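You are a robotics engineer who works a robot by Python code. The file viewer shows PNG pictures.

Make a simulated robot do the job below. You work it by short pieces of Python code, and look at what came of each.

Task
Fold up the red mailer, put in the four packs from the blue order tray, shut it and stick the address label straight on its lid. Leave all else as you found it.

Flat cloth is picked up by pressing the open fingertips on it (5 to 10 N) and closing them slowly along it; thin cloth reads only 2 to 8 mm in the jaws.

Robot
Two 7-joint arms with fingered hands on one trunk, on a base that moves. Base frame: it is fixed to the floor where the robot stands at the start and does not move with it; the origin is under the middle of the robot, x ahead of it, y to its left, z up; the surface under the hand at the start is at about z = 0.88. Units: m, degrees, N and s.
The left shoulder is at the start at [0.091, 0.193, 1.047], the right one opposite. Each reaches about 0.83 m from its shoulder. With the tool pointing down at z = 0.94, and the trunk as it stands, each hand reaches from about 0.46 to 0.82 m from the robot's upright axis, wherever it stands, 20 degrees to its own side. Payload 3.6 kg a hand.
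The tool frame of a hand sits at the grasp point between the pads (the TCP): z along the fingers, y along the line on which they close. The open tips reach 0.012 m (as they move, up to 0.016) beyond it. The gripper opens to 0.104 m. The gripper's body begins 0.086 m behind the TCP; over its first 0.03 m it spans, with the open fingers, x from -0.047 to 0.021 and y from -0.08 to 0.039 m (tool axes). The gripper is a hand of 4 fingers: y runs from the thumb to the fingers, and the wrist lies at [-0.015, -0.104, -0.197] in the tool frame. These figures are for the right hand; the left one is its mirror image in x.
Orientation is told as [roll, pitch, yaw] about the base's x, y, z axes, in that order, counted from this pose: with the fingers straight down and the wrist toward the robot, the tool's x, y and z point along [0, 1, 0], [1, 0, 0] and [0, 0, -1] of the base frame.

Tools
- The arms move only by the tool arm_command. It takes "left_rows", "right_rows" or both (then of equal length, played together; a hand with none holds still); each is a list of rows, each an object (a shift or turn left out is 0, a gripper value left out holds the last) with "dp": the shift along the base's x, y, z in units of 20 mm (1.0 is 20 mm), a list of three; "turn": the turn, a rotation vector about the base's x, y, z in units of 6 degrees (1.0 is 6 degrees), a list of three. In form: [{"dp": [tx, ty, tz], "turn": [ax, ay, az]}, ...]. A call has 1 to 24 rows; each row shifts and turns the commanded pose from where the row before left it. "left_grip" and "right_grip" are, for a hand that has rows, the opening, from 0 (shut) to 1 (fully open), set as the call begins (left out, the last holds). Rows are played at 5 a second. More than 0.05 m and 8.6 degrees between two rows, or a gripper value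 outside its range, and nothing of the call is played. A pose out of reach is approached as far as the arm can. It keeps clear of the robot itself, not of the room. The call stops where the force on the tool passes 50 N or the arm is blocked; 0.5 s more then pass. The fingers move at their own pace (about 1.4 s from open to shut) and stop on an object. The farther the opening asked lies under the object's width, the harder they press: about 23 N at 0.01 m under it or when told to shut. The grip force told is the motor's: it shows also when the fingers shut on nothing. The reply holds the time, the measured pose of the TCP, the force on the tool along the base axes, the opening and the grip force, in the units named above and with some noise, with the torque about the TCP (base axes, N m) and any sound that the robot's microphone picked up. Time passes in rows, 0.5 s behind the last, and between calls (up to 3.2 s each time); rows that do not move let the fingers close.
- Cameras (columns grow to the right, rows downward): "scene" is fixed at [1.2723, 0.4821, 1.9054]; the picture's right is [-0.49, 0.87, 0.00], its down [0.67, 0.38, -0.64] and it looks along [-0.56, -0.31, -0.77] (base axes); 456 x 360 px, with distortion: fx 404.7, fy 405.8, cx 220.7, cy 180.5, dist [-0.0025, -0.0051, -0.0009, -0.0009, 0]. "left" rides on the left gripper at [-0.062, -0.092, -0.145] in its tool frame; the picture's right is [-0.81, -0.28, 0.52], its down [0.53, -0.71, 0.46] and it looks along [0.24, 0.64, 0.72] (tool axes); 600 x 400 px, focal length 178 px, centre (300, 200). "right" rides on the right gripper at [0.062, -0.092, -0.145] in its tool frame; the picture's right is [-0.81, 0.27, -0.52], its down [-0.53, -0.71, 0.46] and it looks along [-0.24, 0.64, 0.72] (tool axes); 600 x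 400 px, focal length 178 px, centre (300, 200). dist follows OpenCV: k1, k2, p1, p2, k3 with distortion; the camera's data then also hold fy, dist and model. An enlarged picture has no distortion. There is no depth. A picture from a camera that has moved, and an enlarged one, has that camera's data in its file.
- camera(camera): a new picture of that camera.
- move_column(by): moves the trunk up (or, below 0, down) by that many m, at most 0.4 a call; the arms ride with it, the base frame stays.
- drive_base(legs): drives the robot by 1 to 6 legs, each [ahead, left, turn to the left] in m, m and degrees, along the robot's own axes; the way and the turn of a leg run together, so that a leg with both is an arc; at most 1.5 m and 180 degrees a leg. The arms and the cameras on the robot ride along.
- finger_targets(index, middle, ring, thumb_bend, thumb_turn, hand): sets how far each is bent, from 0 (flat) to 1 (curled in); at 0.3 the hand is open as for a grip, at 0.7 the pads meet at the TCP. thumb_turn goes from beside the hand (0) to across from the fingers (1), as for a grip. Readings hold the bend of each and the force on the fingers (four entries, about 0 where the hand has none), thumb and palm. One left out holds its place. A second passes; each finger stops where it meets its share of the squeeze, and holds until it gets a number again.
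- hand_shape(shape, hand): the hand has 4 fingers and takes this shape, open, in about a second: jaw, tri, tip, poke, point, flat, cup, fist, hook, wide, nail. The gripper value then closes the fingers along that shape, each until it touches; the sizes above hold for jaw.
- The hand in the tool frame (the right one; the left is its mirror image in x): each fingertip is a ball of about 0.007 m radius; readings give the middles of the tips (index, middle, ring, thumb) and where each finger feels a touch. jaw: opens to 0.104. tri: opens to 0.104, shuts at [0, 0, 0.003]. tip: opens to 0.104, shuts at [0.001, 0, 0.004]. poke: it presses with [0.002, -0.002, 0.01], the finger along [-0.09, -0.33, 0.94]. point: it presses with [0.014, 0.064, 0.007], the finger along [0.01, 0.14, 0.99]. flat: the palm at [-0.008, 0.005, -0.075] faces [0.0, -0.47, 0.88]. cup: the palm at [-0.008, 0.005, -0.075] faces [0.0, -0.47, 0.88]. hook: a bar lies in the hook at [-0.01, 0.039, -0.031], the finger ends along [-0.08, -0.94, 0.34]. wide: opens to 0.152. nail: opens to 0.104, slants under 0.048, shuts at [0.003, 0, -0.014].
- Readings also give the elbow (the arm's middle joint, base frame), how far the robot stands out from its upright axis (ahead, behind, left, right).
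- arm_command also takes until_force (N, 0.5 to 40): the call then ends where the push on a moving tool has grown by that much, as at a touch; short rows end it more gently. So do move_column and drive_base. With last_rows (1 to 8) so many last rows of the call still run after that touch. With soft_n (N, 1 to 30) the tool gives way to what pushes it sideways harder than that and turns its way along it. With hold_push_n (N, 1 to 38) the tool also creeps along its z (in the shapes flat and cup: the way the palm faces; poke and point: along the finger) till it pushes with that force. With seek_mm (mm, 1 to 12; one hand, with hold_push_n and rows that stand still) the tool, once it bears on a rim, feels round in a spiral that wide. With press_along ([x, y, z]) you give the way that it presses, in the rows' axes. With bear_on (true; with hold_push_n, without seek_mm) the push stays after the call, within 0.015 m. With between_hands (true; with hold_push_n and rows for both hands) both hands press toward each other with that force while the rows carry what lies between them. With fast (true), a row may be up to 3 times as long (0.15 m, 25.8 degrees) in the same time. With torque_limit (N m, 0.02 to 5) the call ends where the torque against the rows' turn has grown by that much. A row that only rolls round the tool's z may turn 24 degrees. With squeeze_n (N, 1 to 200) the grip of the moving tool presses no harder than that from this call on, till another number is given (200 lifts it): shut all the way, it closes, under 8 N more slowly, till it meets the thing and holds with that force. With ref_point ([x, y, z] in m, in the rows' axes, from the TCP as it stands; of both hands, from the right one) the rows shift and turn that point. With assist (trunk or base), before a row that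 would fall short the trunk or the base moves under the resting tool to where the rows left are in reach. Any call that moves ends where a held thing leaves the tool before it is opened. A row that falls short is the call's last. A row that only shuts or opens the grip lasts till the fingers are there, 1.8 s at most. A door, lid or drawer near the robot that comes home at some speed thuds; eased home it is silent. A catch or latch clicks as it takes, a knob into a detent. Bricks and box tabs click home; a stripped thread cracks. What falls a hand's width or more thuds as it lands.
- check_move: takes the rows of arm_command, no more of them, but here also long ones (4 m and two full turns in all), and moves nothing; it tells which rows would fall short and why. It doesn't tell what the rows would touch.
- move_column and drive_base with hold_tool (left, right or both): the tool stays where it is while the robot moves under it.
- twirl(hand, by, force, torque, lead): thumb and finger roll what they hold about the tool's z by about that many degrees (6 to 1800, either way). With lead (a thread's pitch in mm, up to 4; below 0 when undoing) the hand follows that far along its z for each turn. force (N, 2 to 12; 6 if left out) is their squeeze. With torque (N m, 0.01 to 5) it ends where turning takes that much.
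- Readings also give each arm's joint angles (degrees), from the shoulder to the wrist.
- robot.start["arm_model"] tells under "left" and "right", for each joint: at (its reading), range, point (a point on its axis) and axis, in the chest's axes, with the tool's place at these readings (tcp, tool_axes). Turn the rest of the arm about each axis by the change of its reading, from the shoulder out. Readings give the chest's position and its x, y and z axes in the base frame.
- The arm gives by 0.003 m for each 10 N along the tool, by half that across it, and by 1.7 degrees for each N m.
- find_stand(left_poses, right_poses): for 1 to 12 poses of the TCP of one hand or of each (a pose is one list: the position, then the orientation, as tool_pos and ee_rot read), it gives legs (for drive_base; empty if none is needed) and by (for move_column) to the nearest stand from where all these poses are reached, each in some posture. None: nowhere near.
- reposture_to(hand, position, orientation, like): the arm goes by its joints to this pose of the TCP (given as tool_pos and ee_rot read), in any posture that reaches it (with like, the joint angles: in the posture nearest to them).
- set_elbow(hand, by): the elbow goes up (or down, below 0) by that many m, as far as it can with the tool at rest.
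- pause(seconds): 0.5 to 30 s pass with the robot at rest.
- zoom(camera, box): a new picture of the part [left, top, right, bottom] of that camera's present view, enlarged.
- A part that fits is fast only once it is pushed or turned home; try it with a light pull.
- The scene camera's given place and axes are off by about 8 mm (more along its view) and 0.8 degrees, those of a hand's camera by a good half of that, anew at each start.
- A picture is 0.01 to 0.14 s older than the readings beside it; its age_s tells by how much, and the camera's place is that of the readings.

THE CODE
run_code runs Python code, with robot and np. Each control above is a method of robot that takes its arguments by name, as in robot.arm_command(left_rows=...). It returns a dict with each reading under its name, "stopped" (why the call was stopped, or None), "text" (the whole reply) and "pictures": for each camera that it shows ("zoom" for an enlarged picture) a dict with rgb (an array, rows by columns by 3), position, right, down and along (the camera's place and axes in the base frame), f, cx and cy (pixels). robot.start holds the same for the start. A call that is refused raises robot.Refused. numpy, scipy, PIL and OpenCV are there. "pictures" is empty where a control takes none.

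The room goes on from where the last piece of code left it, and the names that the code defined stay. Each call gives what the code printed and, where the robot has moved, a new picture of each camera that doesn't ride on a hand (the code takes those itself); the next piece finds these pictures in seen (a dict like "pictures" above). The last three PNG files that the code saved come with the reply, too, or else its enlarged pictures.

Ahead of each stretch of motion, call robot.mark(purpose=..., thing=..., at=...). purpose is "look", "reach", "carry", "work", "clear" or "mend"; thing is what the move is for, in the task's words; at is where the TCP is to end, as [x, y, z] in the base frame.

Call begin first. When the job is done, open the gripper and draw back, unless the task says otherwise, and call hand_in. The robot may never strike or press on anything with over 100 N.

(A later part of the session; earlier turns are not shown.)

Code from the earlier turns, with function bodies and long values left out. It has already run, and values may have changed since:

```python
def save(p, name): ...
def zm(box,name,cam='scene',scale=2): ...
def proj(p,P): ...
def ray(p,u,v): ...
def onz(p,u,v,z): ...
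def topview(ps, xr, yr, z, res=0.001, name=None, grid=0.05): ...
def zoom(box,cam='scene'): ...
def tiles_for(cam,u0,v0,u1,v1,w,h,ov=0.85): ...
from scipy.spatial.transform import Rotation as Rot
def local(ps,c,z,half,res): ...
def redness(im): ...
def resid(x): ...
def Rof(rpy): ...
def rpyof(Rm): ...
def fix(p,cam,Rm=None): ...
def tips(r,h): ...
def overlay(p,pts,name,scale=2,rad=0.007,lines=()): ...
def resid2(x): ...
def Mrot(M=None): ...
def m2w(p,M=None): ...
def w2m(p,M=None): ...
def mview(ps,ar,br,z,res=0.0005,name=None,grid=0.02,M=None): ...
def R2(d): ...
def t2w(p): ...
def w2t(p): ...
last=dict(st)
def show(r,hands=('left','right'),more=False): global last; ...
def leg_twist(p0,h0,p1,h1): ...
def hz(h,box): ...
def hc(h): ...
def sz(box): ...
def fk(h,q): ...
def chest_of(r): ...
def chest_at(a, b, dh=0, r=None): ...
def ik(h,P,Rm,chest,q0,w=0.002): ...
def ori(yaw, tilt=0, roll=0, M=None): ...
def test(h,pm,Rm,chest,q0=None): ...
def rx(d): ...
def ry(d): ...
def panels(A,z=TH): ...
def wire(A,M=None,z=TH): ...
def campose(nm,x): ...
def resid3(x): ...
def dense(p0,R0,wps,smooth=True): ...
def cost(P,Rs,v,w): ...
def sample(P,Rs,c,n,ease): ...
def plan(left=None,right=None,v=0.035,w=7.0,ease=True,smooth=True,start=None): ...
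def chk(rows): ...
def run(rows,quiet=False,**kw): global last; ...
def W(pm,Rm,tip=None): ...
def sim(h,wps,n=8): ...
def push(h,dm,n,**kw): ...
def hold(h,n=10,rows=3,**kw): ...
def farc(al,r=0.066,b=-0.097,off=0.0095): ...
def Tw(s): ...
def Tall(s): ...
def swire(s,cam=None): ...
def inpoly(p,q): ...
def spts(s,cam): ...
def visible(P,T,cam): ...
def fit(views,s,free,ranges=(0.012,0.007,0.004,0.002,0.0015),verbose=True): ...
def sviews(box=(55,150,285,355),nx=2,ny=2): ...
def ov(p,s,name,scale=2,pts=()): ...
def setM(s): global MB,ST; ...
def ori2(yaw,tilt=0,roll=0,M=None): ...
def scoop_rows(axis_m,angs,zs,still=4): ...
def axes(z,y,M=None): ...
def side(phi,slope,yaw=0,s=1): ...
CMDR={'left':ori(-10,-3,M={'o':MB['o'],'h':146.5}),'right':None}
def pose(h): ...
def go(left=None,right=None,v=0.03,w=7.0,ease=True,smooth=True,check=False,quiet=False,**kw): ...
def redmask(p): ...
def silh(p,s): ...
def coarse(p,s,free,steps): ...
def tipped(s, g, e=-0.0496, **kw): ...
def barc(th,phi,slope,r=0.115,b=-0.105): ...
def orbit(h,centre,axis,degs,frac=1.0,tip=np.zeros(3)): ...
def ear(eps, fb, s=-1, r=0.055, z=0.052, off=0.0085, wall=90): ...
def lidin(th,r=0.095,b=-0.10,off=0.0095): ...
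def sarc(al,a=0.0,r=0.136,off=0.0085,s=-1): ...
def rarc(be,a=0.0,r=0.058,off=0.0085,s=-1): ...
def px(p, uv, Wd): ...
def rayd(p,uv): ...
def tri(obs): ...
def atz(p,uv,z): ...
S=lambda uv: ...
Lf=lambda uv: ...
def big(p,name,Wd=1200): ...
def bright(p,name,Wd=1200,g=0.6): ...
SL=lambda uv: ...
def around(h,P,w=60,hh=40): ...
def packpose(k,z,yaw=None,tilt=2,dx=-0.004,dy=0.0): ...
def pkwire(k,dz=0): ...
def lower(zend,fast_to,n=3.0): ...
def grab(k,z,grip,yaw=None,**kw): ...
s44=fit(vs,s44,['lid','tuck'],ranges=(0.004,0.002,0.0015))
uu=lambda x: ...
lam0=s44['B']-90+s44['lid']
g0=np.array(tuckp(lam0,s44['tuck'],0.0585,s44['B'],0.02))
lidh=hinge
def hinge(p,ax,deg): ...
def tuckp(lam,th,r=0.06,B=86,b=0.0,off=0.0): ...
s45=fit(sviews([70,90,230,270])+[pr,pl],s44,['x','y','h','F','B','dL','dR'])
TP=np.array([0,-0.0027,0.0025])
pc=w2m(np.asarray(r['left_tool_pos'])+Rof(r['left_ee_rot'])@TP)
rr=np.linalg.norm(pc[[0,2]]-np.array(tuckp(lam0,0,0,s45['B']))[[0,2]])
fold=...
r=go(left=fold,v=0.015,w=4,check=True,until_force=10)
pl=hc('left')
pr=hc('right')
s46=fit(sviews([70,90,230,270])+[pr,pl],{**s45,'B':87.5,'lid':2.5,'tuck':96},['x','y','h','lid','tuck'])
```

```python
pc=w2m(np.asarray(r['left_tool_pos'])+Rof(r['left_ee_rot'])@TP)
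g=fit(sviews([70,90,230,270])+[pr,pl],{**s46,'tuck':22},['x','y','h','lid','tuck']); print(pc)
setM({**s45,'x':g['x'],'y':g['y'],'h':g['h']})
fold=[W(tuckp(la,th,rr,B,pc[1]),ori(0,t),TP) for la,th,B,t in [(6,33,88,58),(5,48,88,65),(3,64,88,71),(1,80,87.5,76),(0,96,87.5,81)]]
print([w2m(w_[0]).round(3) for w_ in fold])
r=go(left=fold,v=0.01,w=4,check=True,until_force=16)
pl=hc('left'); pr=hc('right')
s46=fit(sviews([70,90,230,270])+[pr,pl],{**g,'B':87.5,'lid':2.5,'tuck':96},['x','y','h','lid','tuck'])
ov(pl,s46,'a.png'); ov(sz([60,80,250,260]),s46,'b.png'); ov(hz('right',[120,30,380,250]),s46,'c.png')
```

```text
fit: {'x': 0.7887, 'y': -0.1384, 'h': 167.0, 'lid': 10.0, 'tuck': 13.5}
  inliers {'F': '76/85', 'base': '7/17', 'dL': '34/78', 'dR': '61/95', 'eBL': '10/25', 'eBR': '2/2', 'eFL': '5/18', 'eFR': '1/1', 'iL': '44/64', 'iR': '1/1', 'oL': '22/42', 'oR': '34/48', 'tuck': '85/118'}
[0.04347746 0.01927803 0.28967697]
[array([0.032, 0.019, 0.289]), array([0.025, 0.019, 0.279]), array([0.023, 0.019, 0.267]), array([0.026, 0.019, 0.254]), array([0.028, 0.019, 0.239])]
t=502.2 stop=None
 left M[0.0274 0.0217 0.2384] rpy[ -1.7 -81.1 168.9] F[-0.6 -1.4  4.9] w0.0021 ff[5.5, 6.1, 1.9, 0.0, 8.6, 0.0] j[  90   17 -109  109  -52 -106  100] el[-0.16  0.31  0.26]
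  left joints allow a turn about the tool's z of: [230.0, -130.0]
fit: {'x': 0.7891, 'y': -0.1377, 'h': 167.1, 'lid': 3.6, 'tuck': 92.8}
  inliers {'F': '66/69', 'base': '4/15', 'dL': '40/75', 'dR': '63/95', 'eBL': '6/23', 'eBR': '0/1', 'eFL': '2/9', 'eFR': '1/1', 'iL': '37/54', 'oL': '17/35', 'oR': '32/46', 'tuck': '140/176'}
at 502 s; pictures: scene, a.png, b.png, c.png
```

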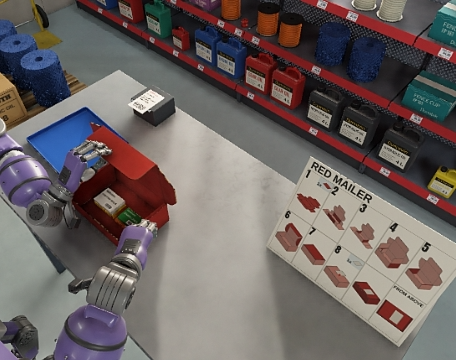

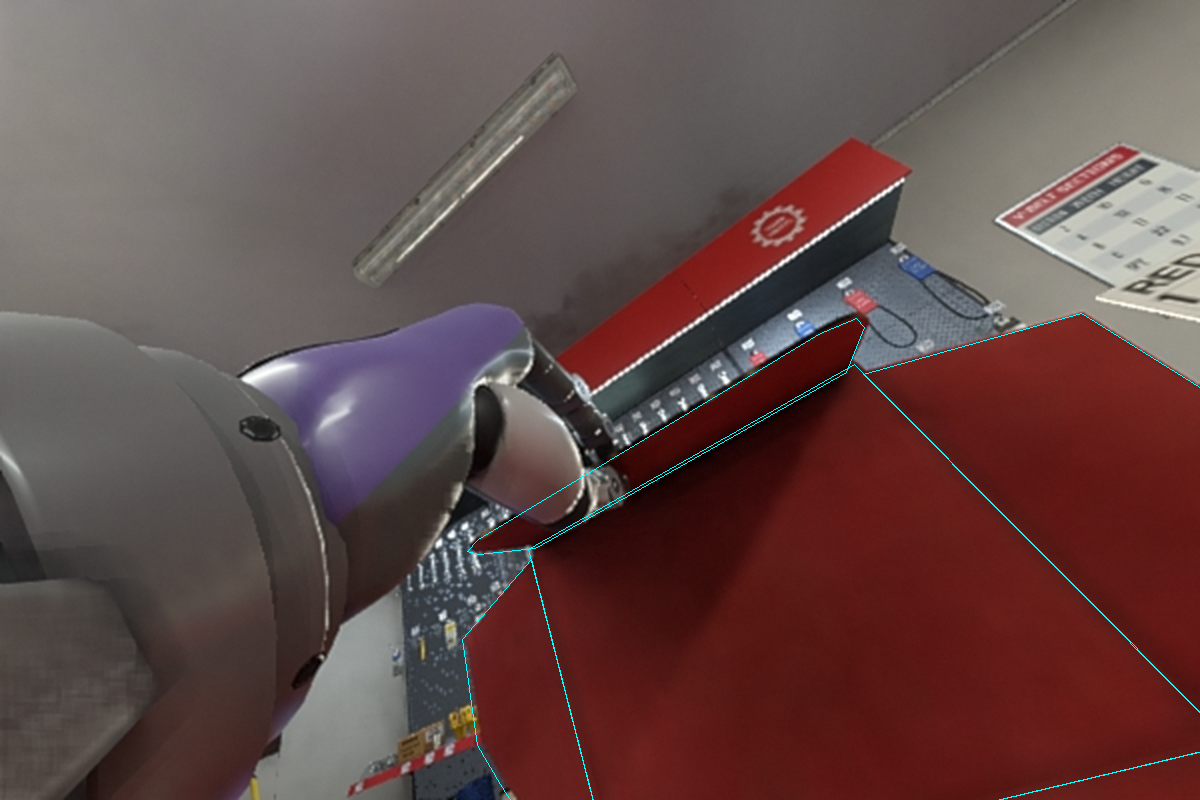

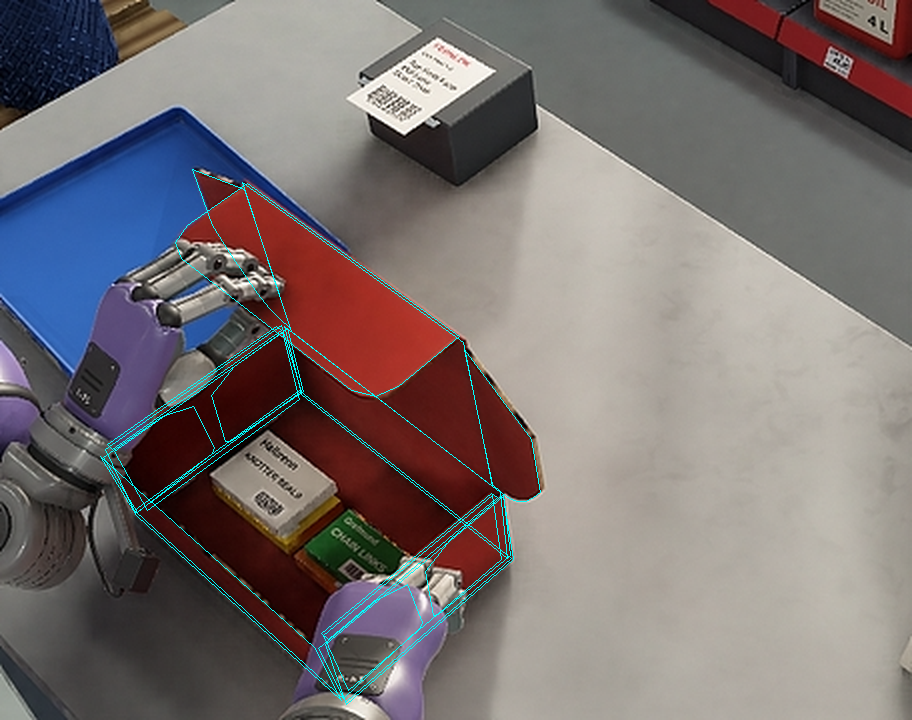

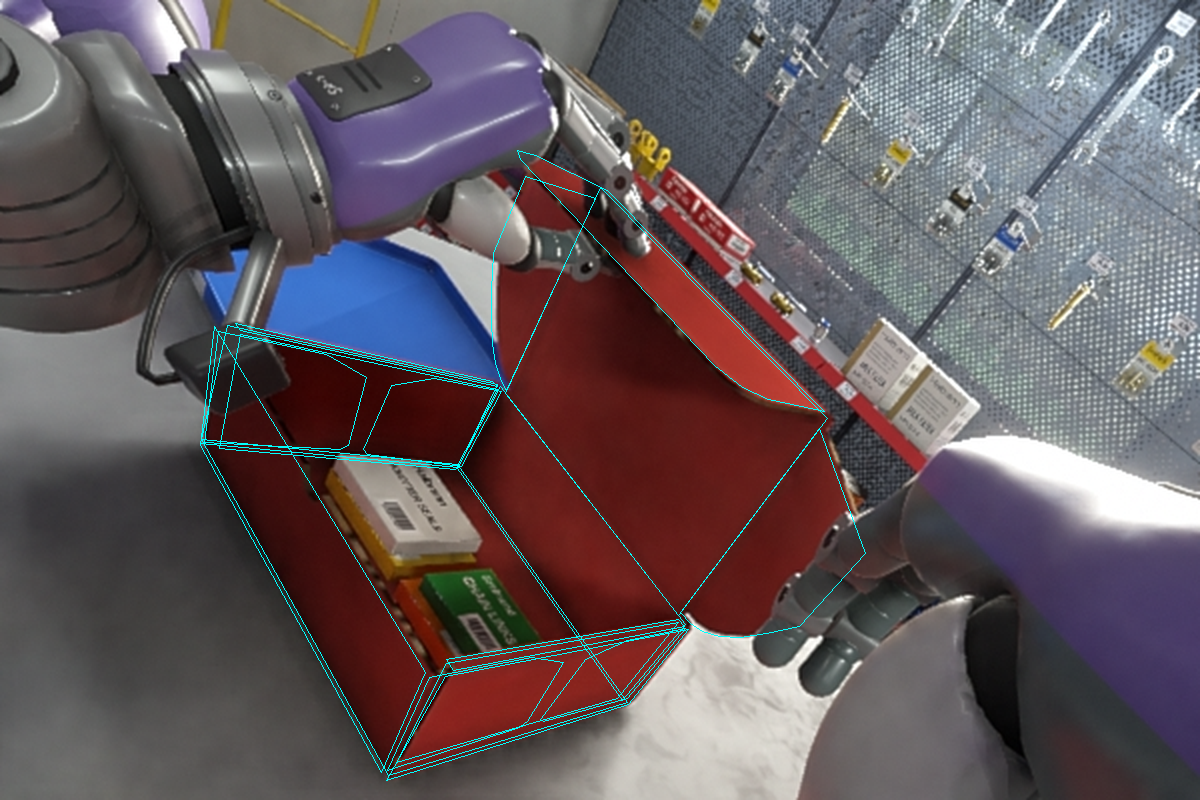

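```python
setM(s46)
def dustp(sd,lam,th,sa=0.105,d=0.058,B=86.5,off=0.0,inw=0.0):
    t=np.radians(th); q=lidh(B)+sa*uu(lam)+(d*np.sin(t)-off*np.cos(t))*uu(lam+90)
    return [q[0],sd*(0.115+d*np.cos(t)+off*np.sin(t)-inw),q[1]]
def dori(sd,psi,sl=10):
    c=np.radians; z=np.array([np.sin(c(psi))*np.cos(c(sl)),-sd*np.cos(c(psi))*np.cos(c(sl)),-np.sin(c(sl))])
    return axes(z,[np.cos(c(psi)),sd*np.sin(c(psi)),0])
def vori(sd,lam,k=18,sg=20):
    c=np.radians; e=lambda x:np.array([uu(x)[0],0,uu(x)[1]]); es=e(lam); ed=e(lam+90); inw=np.array([0,-sd,0.])
    y=-ed*np.cos(c(k))+inw*np.sin(c(k)); z=(inw*np.cos(c(k))+ed*np.sin(c(k)))*np.cos(c(sg))-es*np.sin(c(sg))
    return axes(z,y)
TP0=np.array([0,0,0.003])
p0=w2m(last['left_tool_pos'])
LA=[W(p0+[-0.012,0,0.016],ori(0,76)),W(p0+[-0.05,0.01,0.022],ori(-5,74)),W([-0.025,0.15,0.235],axes([0.8,-0.55,-0.2],[0.45,0.45,0.75])),W([0.04,0.228,0.197],dori(1,28)),W(dustp(1,-3,0,d=0.095),dori(1,25),TP0)]
RA=[W([0.01,-0.245,0.2],dori(-1,35,25)),W(dustp(-1,-3,9,d=0.095),dori(-1,30),TP0)]
seq=[(-3,0,25,0,0),(1,12,33,0.001,0),(3,25,42,0.002,0),(3,42,50,0.002,0),(1,62,56,0.002,0),(0,82,61,0.001,0)]
LF=[W(dustp(1,la,th,inw=iw),dori(1,ps),TP0) for la,th,ps,iw,_ in seq]; RF=[W(dustp(-1,la,max(th,9),inw=iw),dori(-1,ps),TP0) for la,th,ps,iw,_ in seq]
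TH45=np.array([0,-0.031,0.003])
LV=[W(dustp(1,la,th,0.118,d,off=0.0085),vori(1,la),TH45) for la,th,d in [(-2,45,0.075),(-2,90,0.047),(25,92,0.047),(55,92,0.047)]]
RV=[W(dustp(-1,la,th,0.118,d,off=0.0085),vori(-1,la),TH45) for la,th,d in [(-2,45,0.075),(-2,90,0.047),(25,92,0.047),(55,92,0.047)]]
chk(plan(left=LA+LF,right=RA+RF)); chk(plan(left=LA+LF+LV,right=RA+RF+RV))
sim('left',LA+LF+LV,14); sim('right',RA+RF+RV,14)
```

```text
check(25 rows): every row is in reach
left fingertips at the last pose, as now bent (base frame): [[0.729, -0.252, 1.073], [0.732, -0.254, 1.056], [0.736, -0.257, 1.041], [0.74, -0.242, 1.068]]
right fingertips at the last pose, as now bent (base frame): [[0.775, 0.022, 1.072], [0.778, 0.023, 1.055], [0.784, 0.026, 1.039], [0.797, -0.047, 1.066]]
check(46 rows): every row is in reach
left fingertips at the last pose, as now bent (base frame): [[0.787, -0.247, 1.022], [0.772, -0.249, 1.014], [0.757, -0.254, 1.008], [0.789, -0.254, 1.009]]
right fingertips at the last pose, as now bent (base frame): [[0.816, -0.043, 1.044], [0.803, -0.034, 1.037], [0.791, -0.022, 1.031], [0.855, -0.026, 0.985]]
[0.028 0.023 0.238] [  90   17 -109  109  -52 -106  100] 0.000 0.0 el [-0.16  0.31  0.26] wr [-0.18  0.04  0.17]
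[-0.023  0.048  0.259] [  91   28 -108  130  -48 -105  101] 0.000 0.0 el [-0.17  0.37  0.27] wr [-0.24  0.09  0.21]
[-0.025  0.117  0.244] [  89   48 -109  136  -54  -91  132] 0.000 0.0 el [-0.23  0.46  0.28] wr [-0.23  0.18  0.2 ]
[-0.022  0.17   0.228] [  89   63 -110  136  -54  -75  161] 0.000 0.0 el [-0.29  0.51  0.3 ] wr [-0.23  0.25  0.2 ]
[0.003 0.212 0.212] [ 49  72 -59 131 -42 -42 172] 0.000 0.0 el [-0.37  0.54  0.27] wr [-0.2   0.31  0.21]
[0.048 0.227 0.195] [ 47  69 -48 117 -20 -19 171] 0.000 0.0 el [-0.36  0.53  0.26] wr [-0.14  0.35  0.21]
[0.084 0.174 0.187] [ 59  58 -59 112 -16 -27 165] 0.000 0.0 el [-0.31  0.5   0.24] wr [-0.1   0.3   0.21]
[0.038 0.155 0.185] [ 51  46 -59 128 -27 -70 161] 0.000 0.0 el [-0.3   0.46  0.18] wr [-0.18  0.2   0.21]
[0.031 0.127 0.19 ] [ 53  44 -61 129 -25 -70 157] 0.000 0.0 el [-0.29  0.45  0.18] wr [-0.19  0.18  0.21]
[0.047 0.142 0.195] [ 62  59 -62 121  -7 -33 154] 0.000 0.0 el [-0.31  0.5   0.25] wr [-0.13  0.27  0.23]
[0.066 0.159 0.2  ] [ 95  62 -94 101   4   6 153] 0.000 0.0 el [-0.27  0.51  0.33] wr [-0.05  0.35  0.24]
[0.075 0.166 0.201] [ 105   51 -104   75   -3   42  161] 0.000 0.0 el [-0.22  0.47  0.34] wr [0.04 0.38 0.26]
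[0.058 0.115 0.197] [ 98  52 -96  86  -3  29 148] 0.000 0.0 el [-0.23  0.47  0.32] wr [0.01 0.33 0.24]
[0.01  0.115 0.174] [ 74  58 -74  99   0  24 114] 0.000 0.0 el [-0.28  0.5   0.27] wr [-0.05  0.33  0.2 ]
[-0.02   0.115  0.136] [ 51  54 -56  98   1  31  82] 0.000 0.0 el [-0.32  0.49  0.21] wr [-0.09  0.33  0.13]
[-0.104 -0.252  0.21 ] [ 15  48  33 128  84 -79 -17] 0.000 0.0 el [-0.45 -0.38  0.17] wr [-0.23 -0.36  0.36]
[-0.096 -0.251  0.209] [ 15  42  35 126  82 -76  -3] 0.000 0.0 el [-0.46 -0.36  0.15] wr [-0.24 -0.37  0.34]
[-0.072 -0.25   0.207] [ 16  37  34 124  77 -73  14] 0.000 0.0 el [-0.45 -0.33  0.13] wr [-0.23 -0.37  0.31]
[-0.036 -0.248  0.204] [ 20  31  30 122  67 -70  32] 0.000 0.0 el [-0.43 -0.31  0.11] wr [-0.21 -0.36  0.29]
[ 0.008 -0.245  0.2  ] [ 26  23  26 119  55 -68  50] 0.000 0.0 el [-0.4  -0.27  0.09] wr [-0.18 -0.34  0.27]
[ 0.079 -0.201  0.188] [ 35  15  20 100  65 -57  37] 0.000 0.0 el [-0.35 -0.23  0.09] wr [-0.11 -0.32  0.21]
[ 0.059 -0.169  0.186] [ 28   2  20 116  43 -54  48] 0.000 0.0 el [-0.38 -0.16  0.07] wr [-0.15 -0.25  0.21]
[ 0.027 -0.124  0.188] [ 18 -23  11 130   3 -44  59] 0.000 0.0 el [-0.43 -0.02  0.08] wr [-0.2  -0.13  0.21]
[ 0.036 -0.131  0.192] [ 24   1  15 124  35 -55  54] 0.000 0.0 el [-0.4  -0.15  0.06] wr [-0.17 -0.22  0.22]
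[ 0.054 -0.148  0.197] [ 35  16  16 106  65 -65  38] 0.000 0.0 el [-0.35 -0.23  0.09] wr [-0.11 -0.3   0.23]
[ 0.07  -0.162  0.2  ] [ 52  23  13  79  82 -82  19] 0.000 0.0 el [-0.28 -0.26  0.15] wr [-0.03 -0.36  0.25]
[ 0.075 -0.147  0.201] [ 67  23   6  57  85 -94   7] 0.000 0.0 el [-0.23 -0.26  0.2 ] wr [ 0.04 -0.36  0.26]
[ 0.051 -0.115  0.194] [ 56  19  10  74  87 -88   0] 0.000 0.0 el [-0.26 -0.24  0.15] wr [-0.   -0.33  0.24]
[ 0.008 -0.115  0.172] [ 43  15  17  86  93 -86 -20] 0.000 0.0 el [-0.31 -0.23  0.11] wr [-0.06 -0.33  0.19]
[-0.02  -0.115  0.136] [ 36  10  23  86  99 -89 -48] 0.000 0.0 el [-0.34 -0.2   0.09] wr [-0.09 -0.33  0.13]
at 502 s; pictures: scene
```

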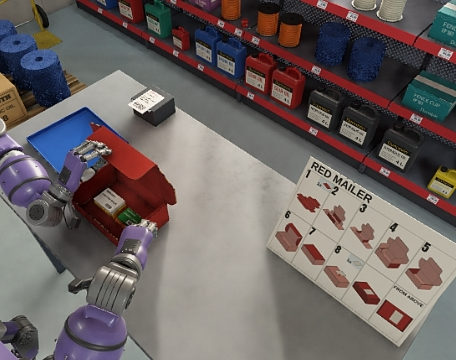

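```python
robot.mark(purpose='reach',thing='dust flaps of the red mailer',at=LA[-1][0].tolist())
CMDR['left']=ori(0,81)
rows=plan(left=LA,right=RA,v=0.025,w=7); rows={k:[{}]*1+v_ for k,v_ in rows.items()}
r=run(rows,left_grip=0.4,right_grip=0.4)
pl=hc('left'); pr=hc('right')
s47=fit(sviews([70,90,230,270])+[pr,pl],{**s46,'B':86,'lid':1,'tuck':60},['x','y','h','lid','tuck','dL','dR'])
ov(pl,s47,'a.png'); ov(sz([30,70,270,260]),s47,'b.png'); ov(pr,s47,'c.png')
```

```text
t=508.8 stop=None
 left M[0.0921 0.209  0.1864] rpy[ -79.9    0.2 -167.9] F[0.2 0.9 0. ] w0.0423 ff[0.1, 0.0, 0.0, 0.0, 0.1, 0.1] j[ 56  60 -52 106  -8 -13 157] el[-0.32  0.51  0.24]
 right M[ 0.0789 -0.2109  0.1862] rpy[ 79.8  -0.1 137.1] F[ 1.1 -0.7 -0.6] w0.0407 ff[0.1, 0.1, 0.0, 0.1, 0.0, 0.1] j[ 34  17  20 100  66 -54  38] el[-0.36 -0.24  0.09]
  left joints allow a turn about the tool's z of: [360.0, -180.0] | right joints allow a turn about the tool's z of: [150.0, -110.0]
fit: {'x': 0.7889, 'y': -0.1386, 'h': 167.0, 'lid': 2.6, 'tuck': 60.0, 'dL': -1.2, 'dR': 7.2}
  inliers {'F': '43/43', 'base': '5/10', 'dL': '68/107', 'dR': '78/114', 'eBL': '6/8', 'eBR': '1/7', 'eFL': '4/10', 'eFR': '1/1', 'iL': '37/40', 'iR': '14/16', 'oL': '33/48', 'oR': '33/64', 'tuck': '160/174'}
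at 509 s; pictures: scene, a.png, b.png, c.png
```

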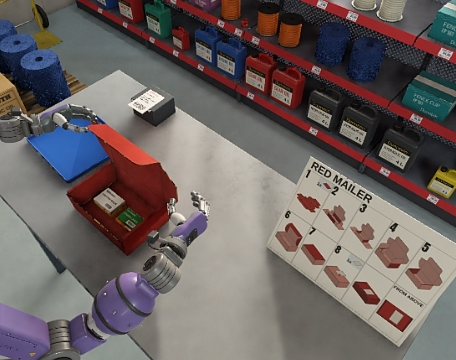

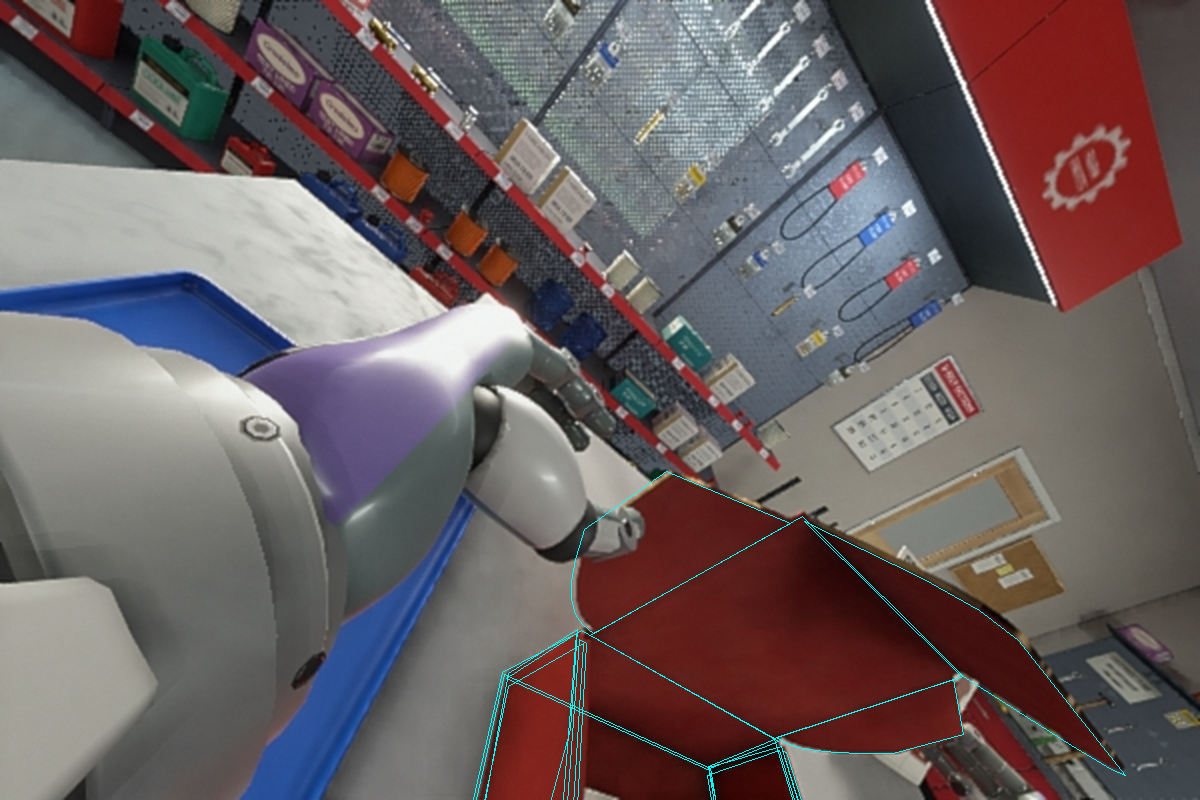

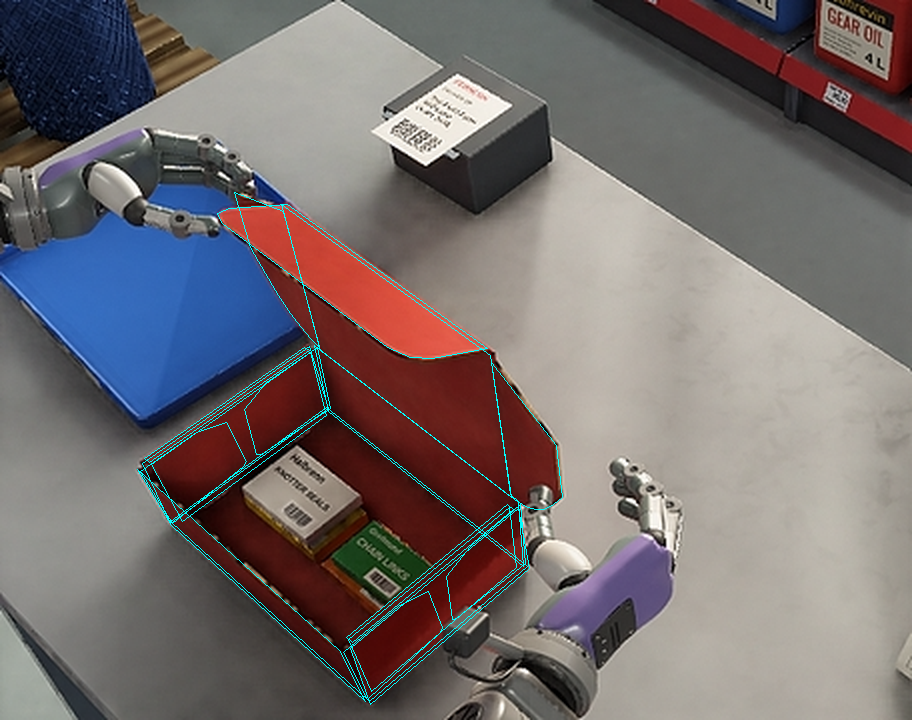

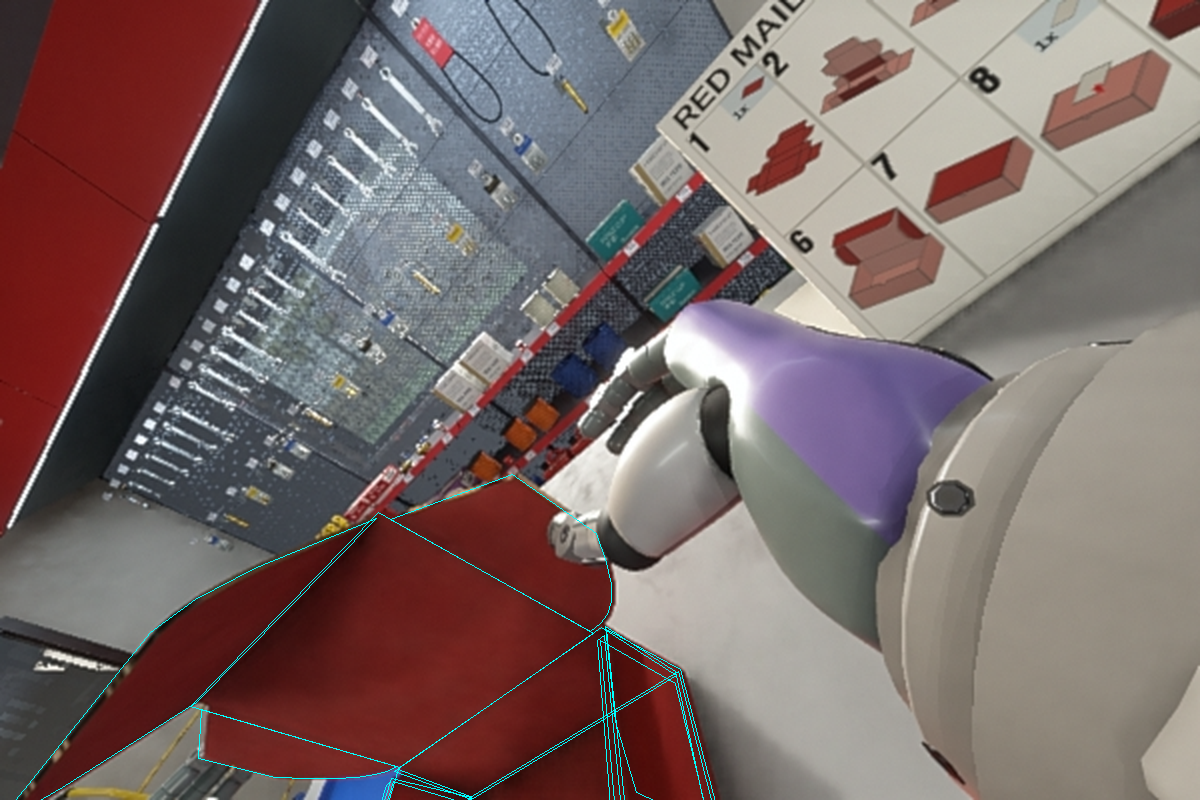

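```python
setM(s47); lam=s47['B']-90+s47['lid']
CMDR['left']=None; CMDR['right']=None
r=go(left=[W(dustp(1,lam,s47['dL'],B=86),dori(1,25),TP0)],right=[W(dustp(-1,lam,s47['dR'],B=86),dori(-1,30),TP0)],v=0.01,check=True,left_grip=0.28,right_grip=0.28,until_force=4)
assert not r['stopped']
r=robot.arm_command(left_rows=[{}]*3,right_rows=[{}]*3,left_grip=0.0,right_grip=0.0,squeeze_n=13); show(r)
PC={}
for h in ('left','right'):
    t=np.asarray(r[h+'_fingertips']); c=np.array([0,(t[3,1]+(t[0,1]+t[1,1])/2)/2,(t[3,2]+(t[0,2]+t[1,2])/2)/2]); PC[h]=c
    print(h,r.get(h+'_touch'),r[h+'_grasp_force'],c,w2m(np.asarray(r[h+'_tool_pos'])+Rof(r[h+'_ee_rot'])@c))
pl=hc('left'); pr=hc('right')
s48=fit(sviews([70,90,230,270])+[pr,pl],s47,['x','y','h','lid','tuck','dL','dR'])
ov(hz('left',[220,160,460,360]),s48,'a.png');  ov(hz('right',[140,160,380,360]),s48,'c.png')
```

```text
t=510.8 stop=None
 left M[0.0903 0.178  0.1854] rpy[ -79.9    0.2 -167.8] F[ 0.  -0.1  0.1] w0.0278 ff[0.0, 0.0, 0.0, 0.0, 0.0, 0.0] j[ 55  56 -52 108  -4 -18 150] el[-0.31  0.49  0.22]
 right M[ 0.0788 -0.1767  0.1867] rpy[ 80.    0.3 137.1] F[-0.3 -0.6 -0.1] w0.0297 ff[0.0, 0.1, 0.0, 0.0, 0.0, 0.0] j[ 33  14  16 104  60 -53  43] el[-0.36 -0.22  0.08]
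  left joints allow a turn about the tool's z of: [360.0, -170.0] | right joints allow a turn about the tool's z of: [170.0, -120.0]
t=513.0 stop=None
 left M[0.0894 0.1778 0.1866] rpy[ -80.     0.5 -168.1] F[-1.6 -1.5 -0.1] w0.0000 ff[9.4, 2.8, 1.3, 0.1, 14.6, 0.1] j[ 55  56 -52 108  -4 -18 150] el[-0.31  0.49  0.22]
 right M[ 0.0786 -0.175   0.1875] rpy[ 80.    0.2 137.1] F[1.2 1.6 0.1] w0.0006 ff[4.9, 3.9, 2.4, 0.1, 11.2, 0.1] j[ 33  13  17 104  60 -54  42] el[-0.36 -0.21  0.08]
  left joints allow a turn about the tool's z of: [360.0, -170.0] | right joints allow a turn about the tool's z of: [170.0, -120.0]
left [[-0.008, 0.0024, -0.0031], [0.0101, 0.0014, 0.0015], [0.0279, 0.0033, -0.0019], [0.0007, -0.0034, 0.0053]] 13.1 [ 0.       -0.001775  0.0034  ] [0.08917034 0.17398656 0.1860511 ]
right [[0.0062, 0.001, 0.0022], [-0.011, -0.0003, 0.0032], [-0.0266, 0.0009, -0.0015], [-0.0001, -0.0025, 0.004]] 12.8 [ 0.       -0.0015    0.003375] [ 0.07898181 -0.17139993  0.18694517]
fit: {'x': 0.7889, 'y': -0.1386, 'h': 166.9, 'lid': -0.4, 'tuck': 62.9, 'dL': 4.7, 'dR': 14.2}
  inliers {'F': '43/43', 'base': '7/10', 'dL': '74/105', 'dR': '71/108', 'eBL': '3/8', 'eBR': '3/4', 'eFL': '3/10', 'eFR': '1/1', 'iL': '42/50', 'iR': '13/15', 'oL': '28/54', 'oR': '16/48', 'tuck': '144/195'}
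at 513 s; pictures: scene, a.png, c.png
```

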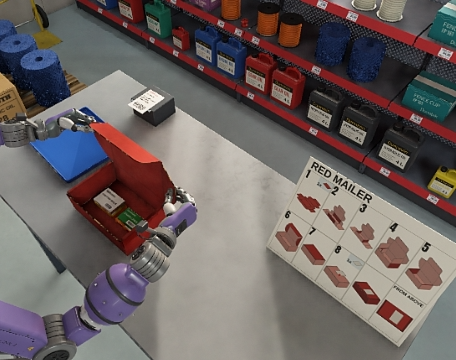

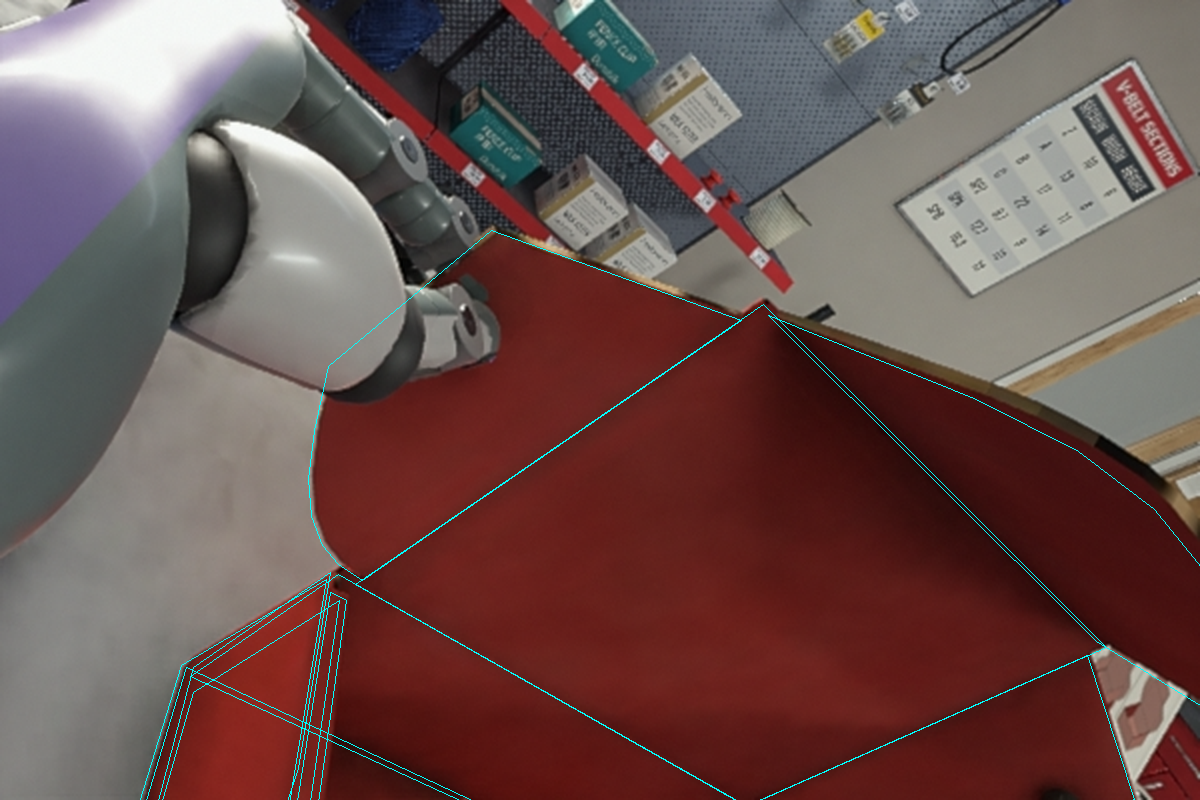

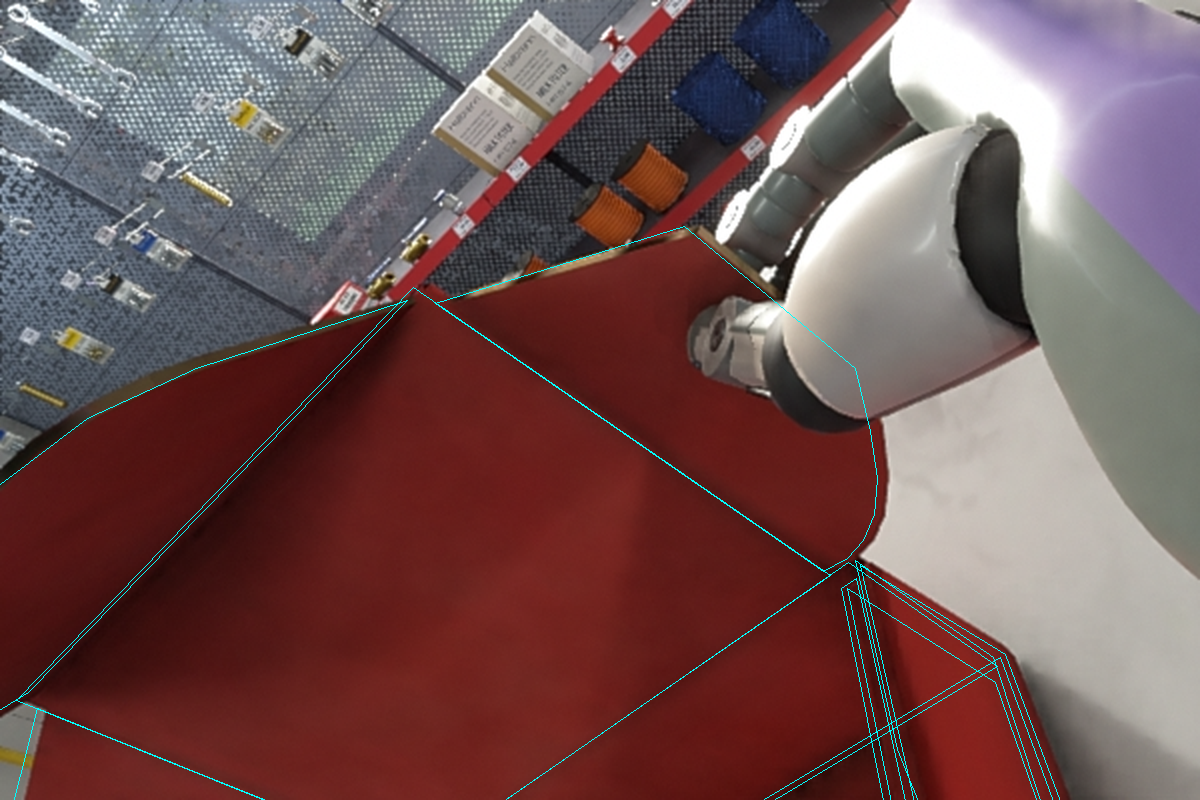

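```python
setM(s48)
seq=[(-1,14,19,34,0.001),(2,26,29,42,0.002),(2,43,44,50,0.002),(0,62,62,57,0.002),(-2,82,82,63,0.001)]
LF=[W(dustp(1,la,tl,0.1045,0.059,86.5,inw=iw),dori(1,ps),PC['left']) for la,tl,tr,ps,iw in seq]
RF=[W(dustp(-1,la,tr,0.105,0.0582,86.5,inw=iw),dori(-1,ps+2),PC['right']) for la,tl,tr,ps,iw in seq]
robot.mark(purpose='work',thing='dust flaps of the red mailer',at=LF[-1][0].tolist())
r=go(left=LF,right=RF,v=0.008,w=4,check=True,until_force=16,squeeze_n=11)
pl=hc('left'); pr=hc('right')
s49=fit(sviews([70,90,230,270])+[pr,pl],{**s48,'dL':80,'dR':80,'lid':2},['x','y','h','lid','tuck','dL','dR'])
ov(pl,s49,'a.png'); ov(sz([30,70,270,260]),s49,'b.png'); ov(pr,s49,'c.png')
```

```text
t=518.8 stop=None
 left M[0.0305 0.1292 0.1896] rpy[ -80.1   -0.6 -129.7] F[-2.5  3.3  1.3] w0.0000 ff[11.3, 2.8, 0.1, 0.0, 11.2, 0.0] j[ 37  22 -45 126 -42 -78 142] el[-0.34  0.35  0.09]
 right M[ 0.0312 -0.1277  0.1897] rpy[ 79.8  -0.3 101.4] F[ 0.3 -2.4 -0.3] w0.0004 ff[4.9, 6.4, 0.9, 0.0, 9.9, 0.0] j[ 20  12 -13 129 -28 -54 117] el[-0.43 -0.19  0.06]
  left joints allow a turn about the tool's z of: [360.0, -110.0] | right joints allow a turn about the tool's z of: [90.0, -310.0]
fit: {'x': 0.7914, 'y': -0.1389, 'h': 166.5, 'lid': 1.2, 'tuck': 59.2, 'dL': 77.4, 'dR': 82.0}
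  inliers {'F': '12/12', 'base': '12/18', 'dL': '62/64', 'dR': '57/76', 'eBL': '2/2', 'eBR': '1/1', 'eFL': '1/9', 'eFR': '1/1', 'iL': '31/31', 'iR': '0/1', 'oL': '5/15', 'oR': '31/32', 'tuck': '122/152'}
at 519 s; pictures: scene, a.png, b.png, c.png
```

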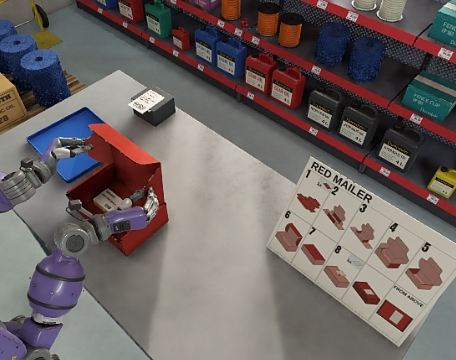

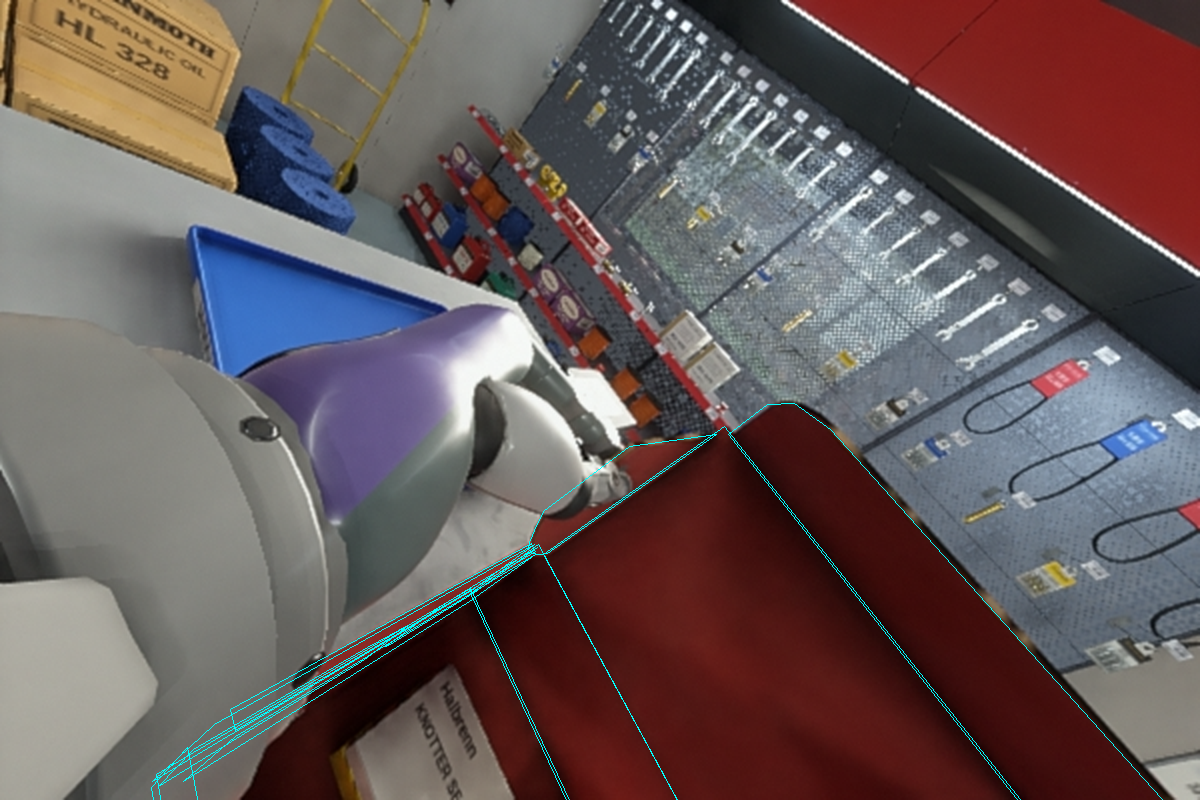

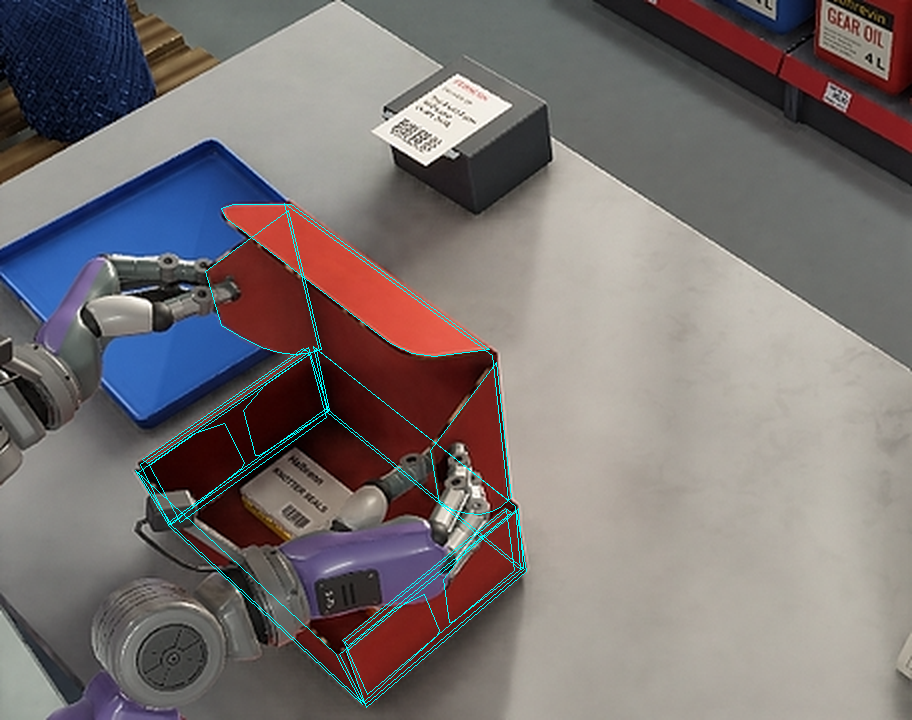

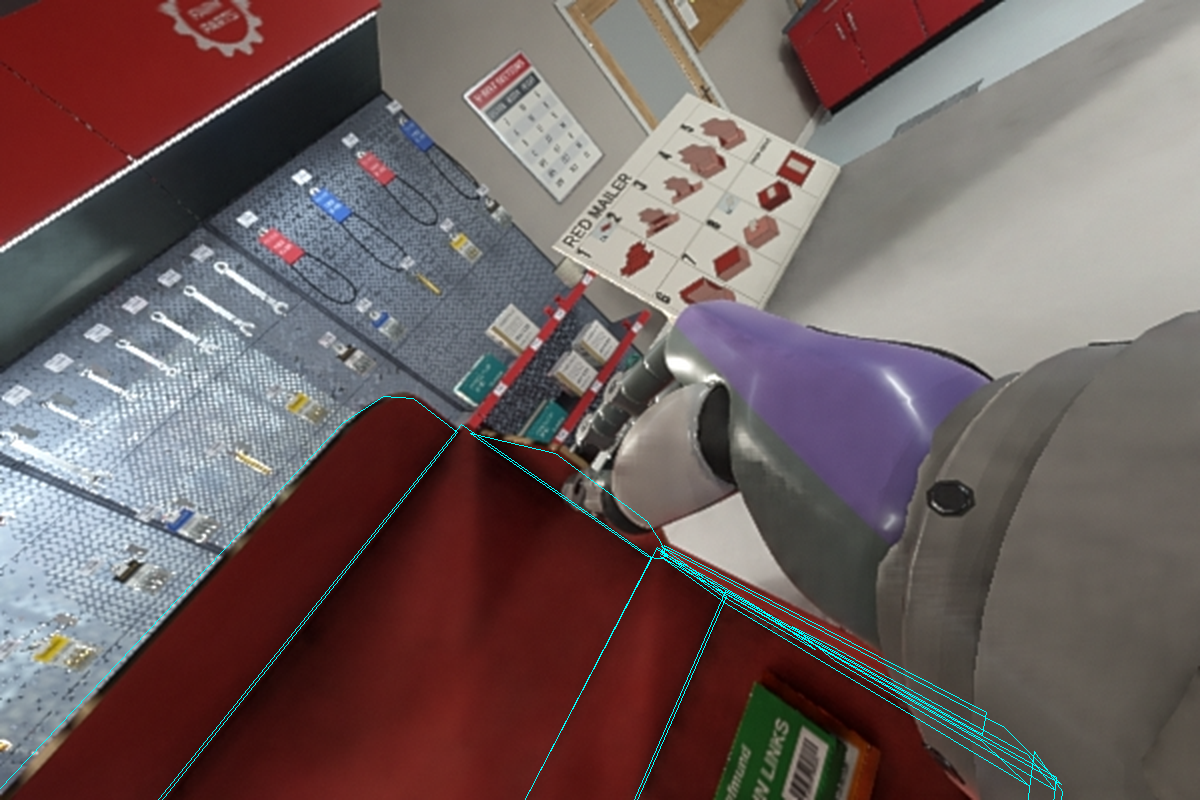

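```python
setM(s49); lam=s49['B']-90+s49['lid']; print(lam)
def lp(sd,lam,sa,d,b,B=86):
    q=lidh(B)+sa*uu(lam)+d*uu(lam+90); return [q[0],sd*b,q[1]]
def regrip(sd):
    return [W(lp(sd,-3,0.106,0.080,0.108),dori(sd,62),TH45),W(lp(sd,-3,0.108,0.090,0.135),dori(sd,52,12),TH45),W(lp(sd,-3,0.112,0.080,0.175),dori(sd,25,15),TH45),W(lp(sd,-3,0.116,0.055,0.195),dori(sd,-5,19),TH45),W(lp(sd,-3,0.118,0.039,0.186),vori(sd,-3),TH45)]
LG,RG=regrip(1),regrip(-1)
CMDR['left']=LF[-1][1]; CMDR['right']=RF[-1][1]
for w_ in LG: print(w2m(w_[0]+w_[1]@TH45).round(3),w2m(w_[0]+w_[1]@[-0.006,0.030,0.004]).round(3))
robot.mark(purpose='reach',thing='lid corners of the red mailer',at=LG[-1][0].tolist())
r=robot.arm_command(left_rows=[{}],right_rows=[{}],left_grip=0.45,right_grip=0.45); show(r)
print(r['left_fingertips'],r.get('left_touch'),r.get('right_touch'))
bright(hz('left',[240,170,400,290]),'a.png',g=0.8); ov(sz([30,70,270,260]),s49,'b.png')
```

```text
-2.751922846016937
[0.014 0.108 0.192] [0.044 0.161 0.198]
[0.004 0.135 0.194] [0.043 0.182 0.2  ]
[0.014 0.175 0.198] [0.07  0.198 0.203]
[0.039 0.195 0.201] [0.1   0.187 0.206]
[0.055 0.186 0.202] [0.112 0.164 0.204]
t=521.6 stop=None
 left M[0.0324 0.1301 0.19  ] rpy[ -80.    -0.3 -129.4] F[ 0.5  0.  -0.5] w0.0472 ff[0.2, 0.3, 0.0, 0.0, 0.0, 0.1] j[ 37  22 -45 126 -42 -78 142] el[-0.34  0.34  0.09]
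 right M[ 0.0359 -0.124   0.1907] rpy[ 79.8  -0.2 101.7] F[-0.  -1.1  0.1] w0.0475 ff[0.3, 0.2, 0.1, 0.0, 0.0, 0.0] j[ 20  12 -13 129 -28 -54 117] el[-0.43 -0.19  0.06]
  left joints allow a turn about the tool's z of: [360.0, -110.0] | right joints allow a turn about the tool's z of: [90.0, -310.0]
[[-0.0066, 0.0311, 0.004], [0.011, 0.0311, 0.0047], [0.0268, 0.0322, 0.0007], [-0.0001, -0.031, 0.0027]] None [[0.0068, 0.0246, 0.0026], None, None, None]
at 522 s; pictures: scene, a.png, b.png
```

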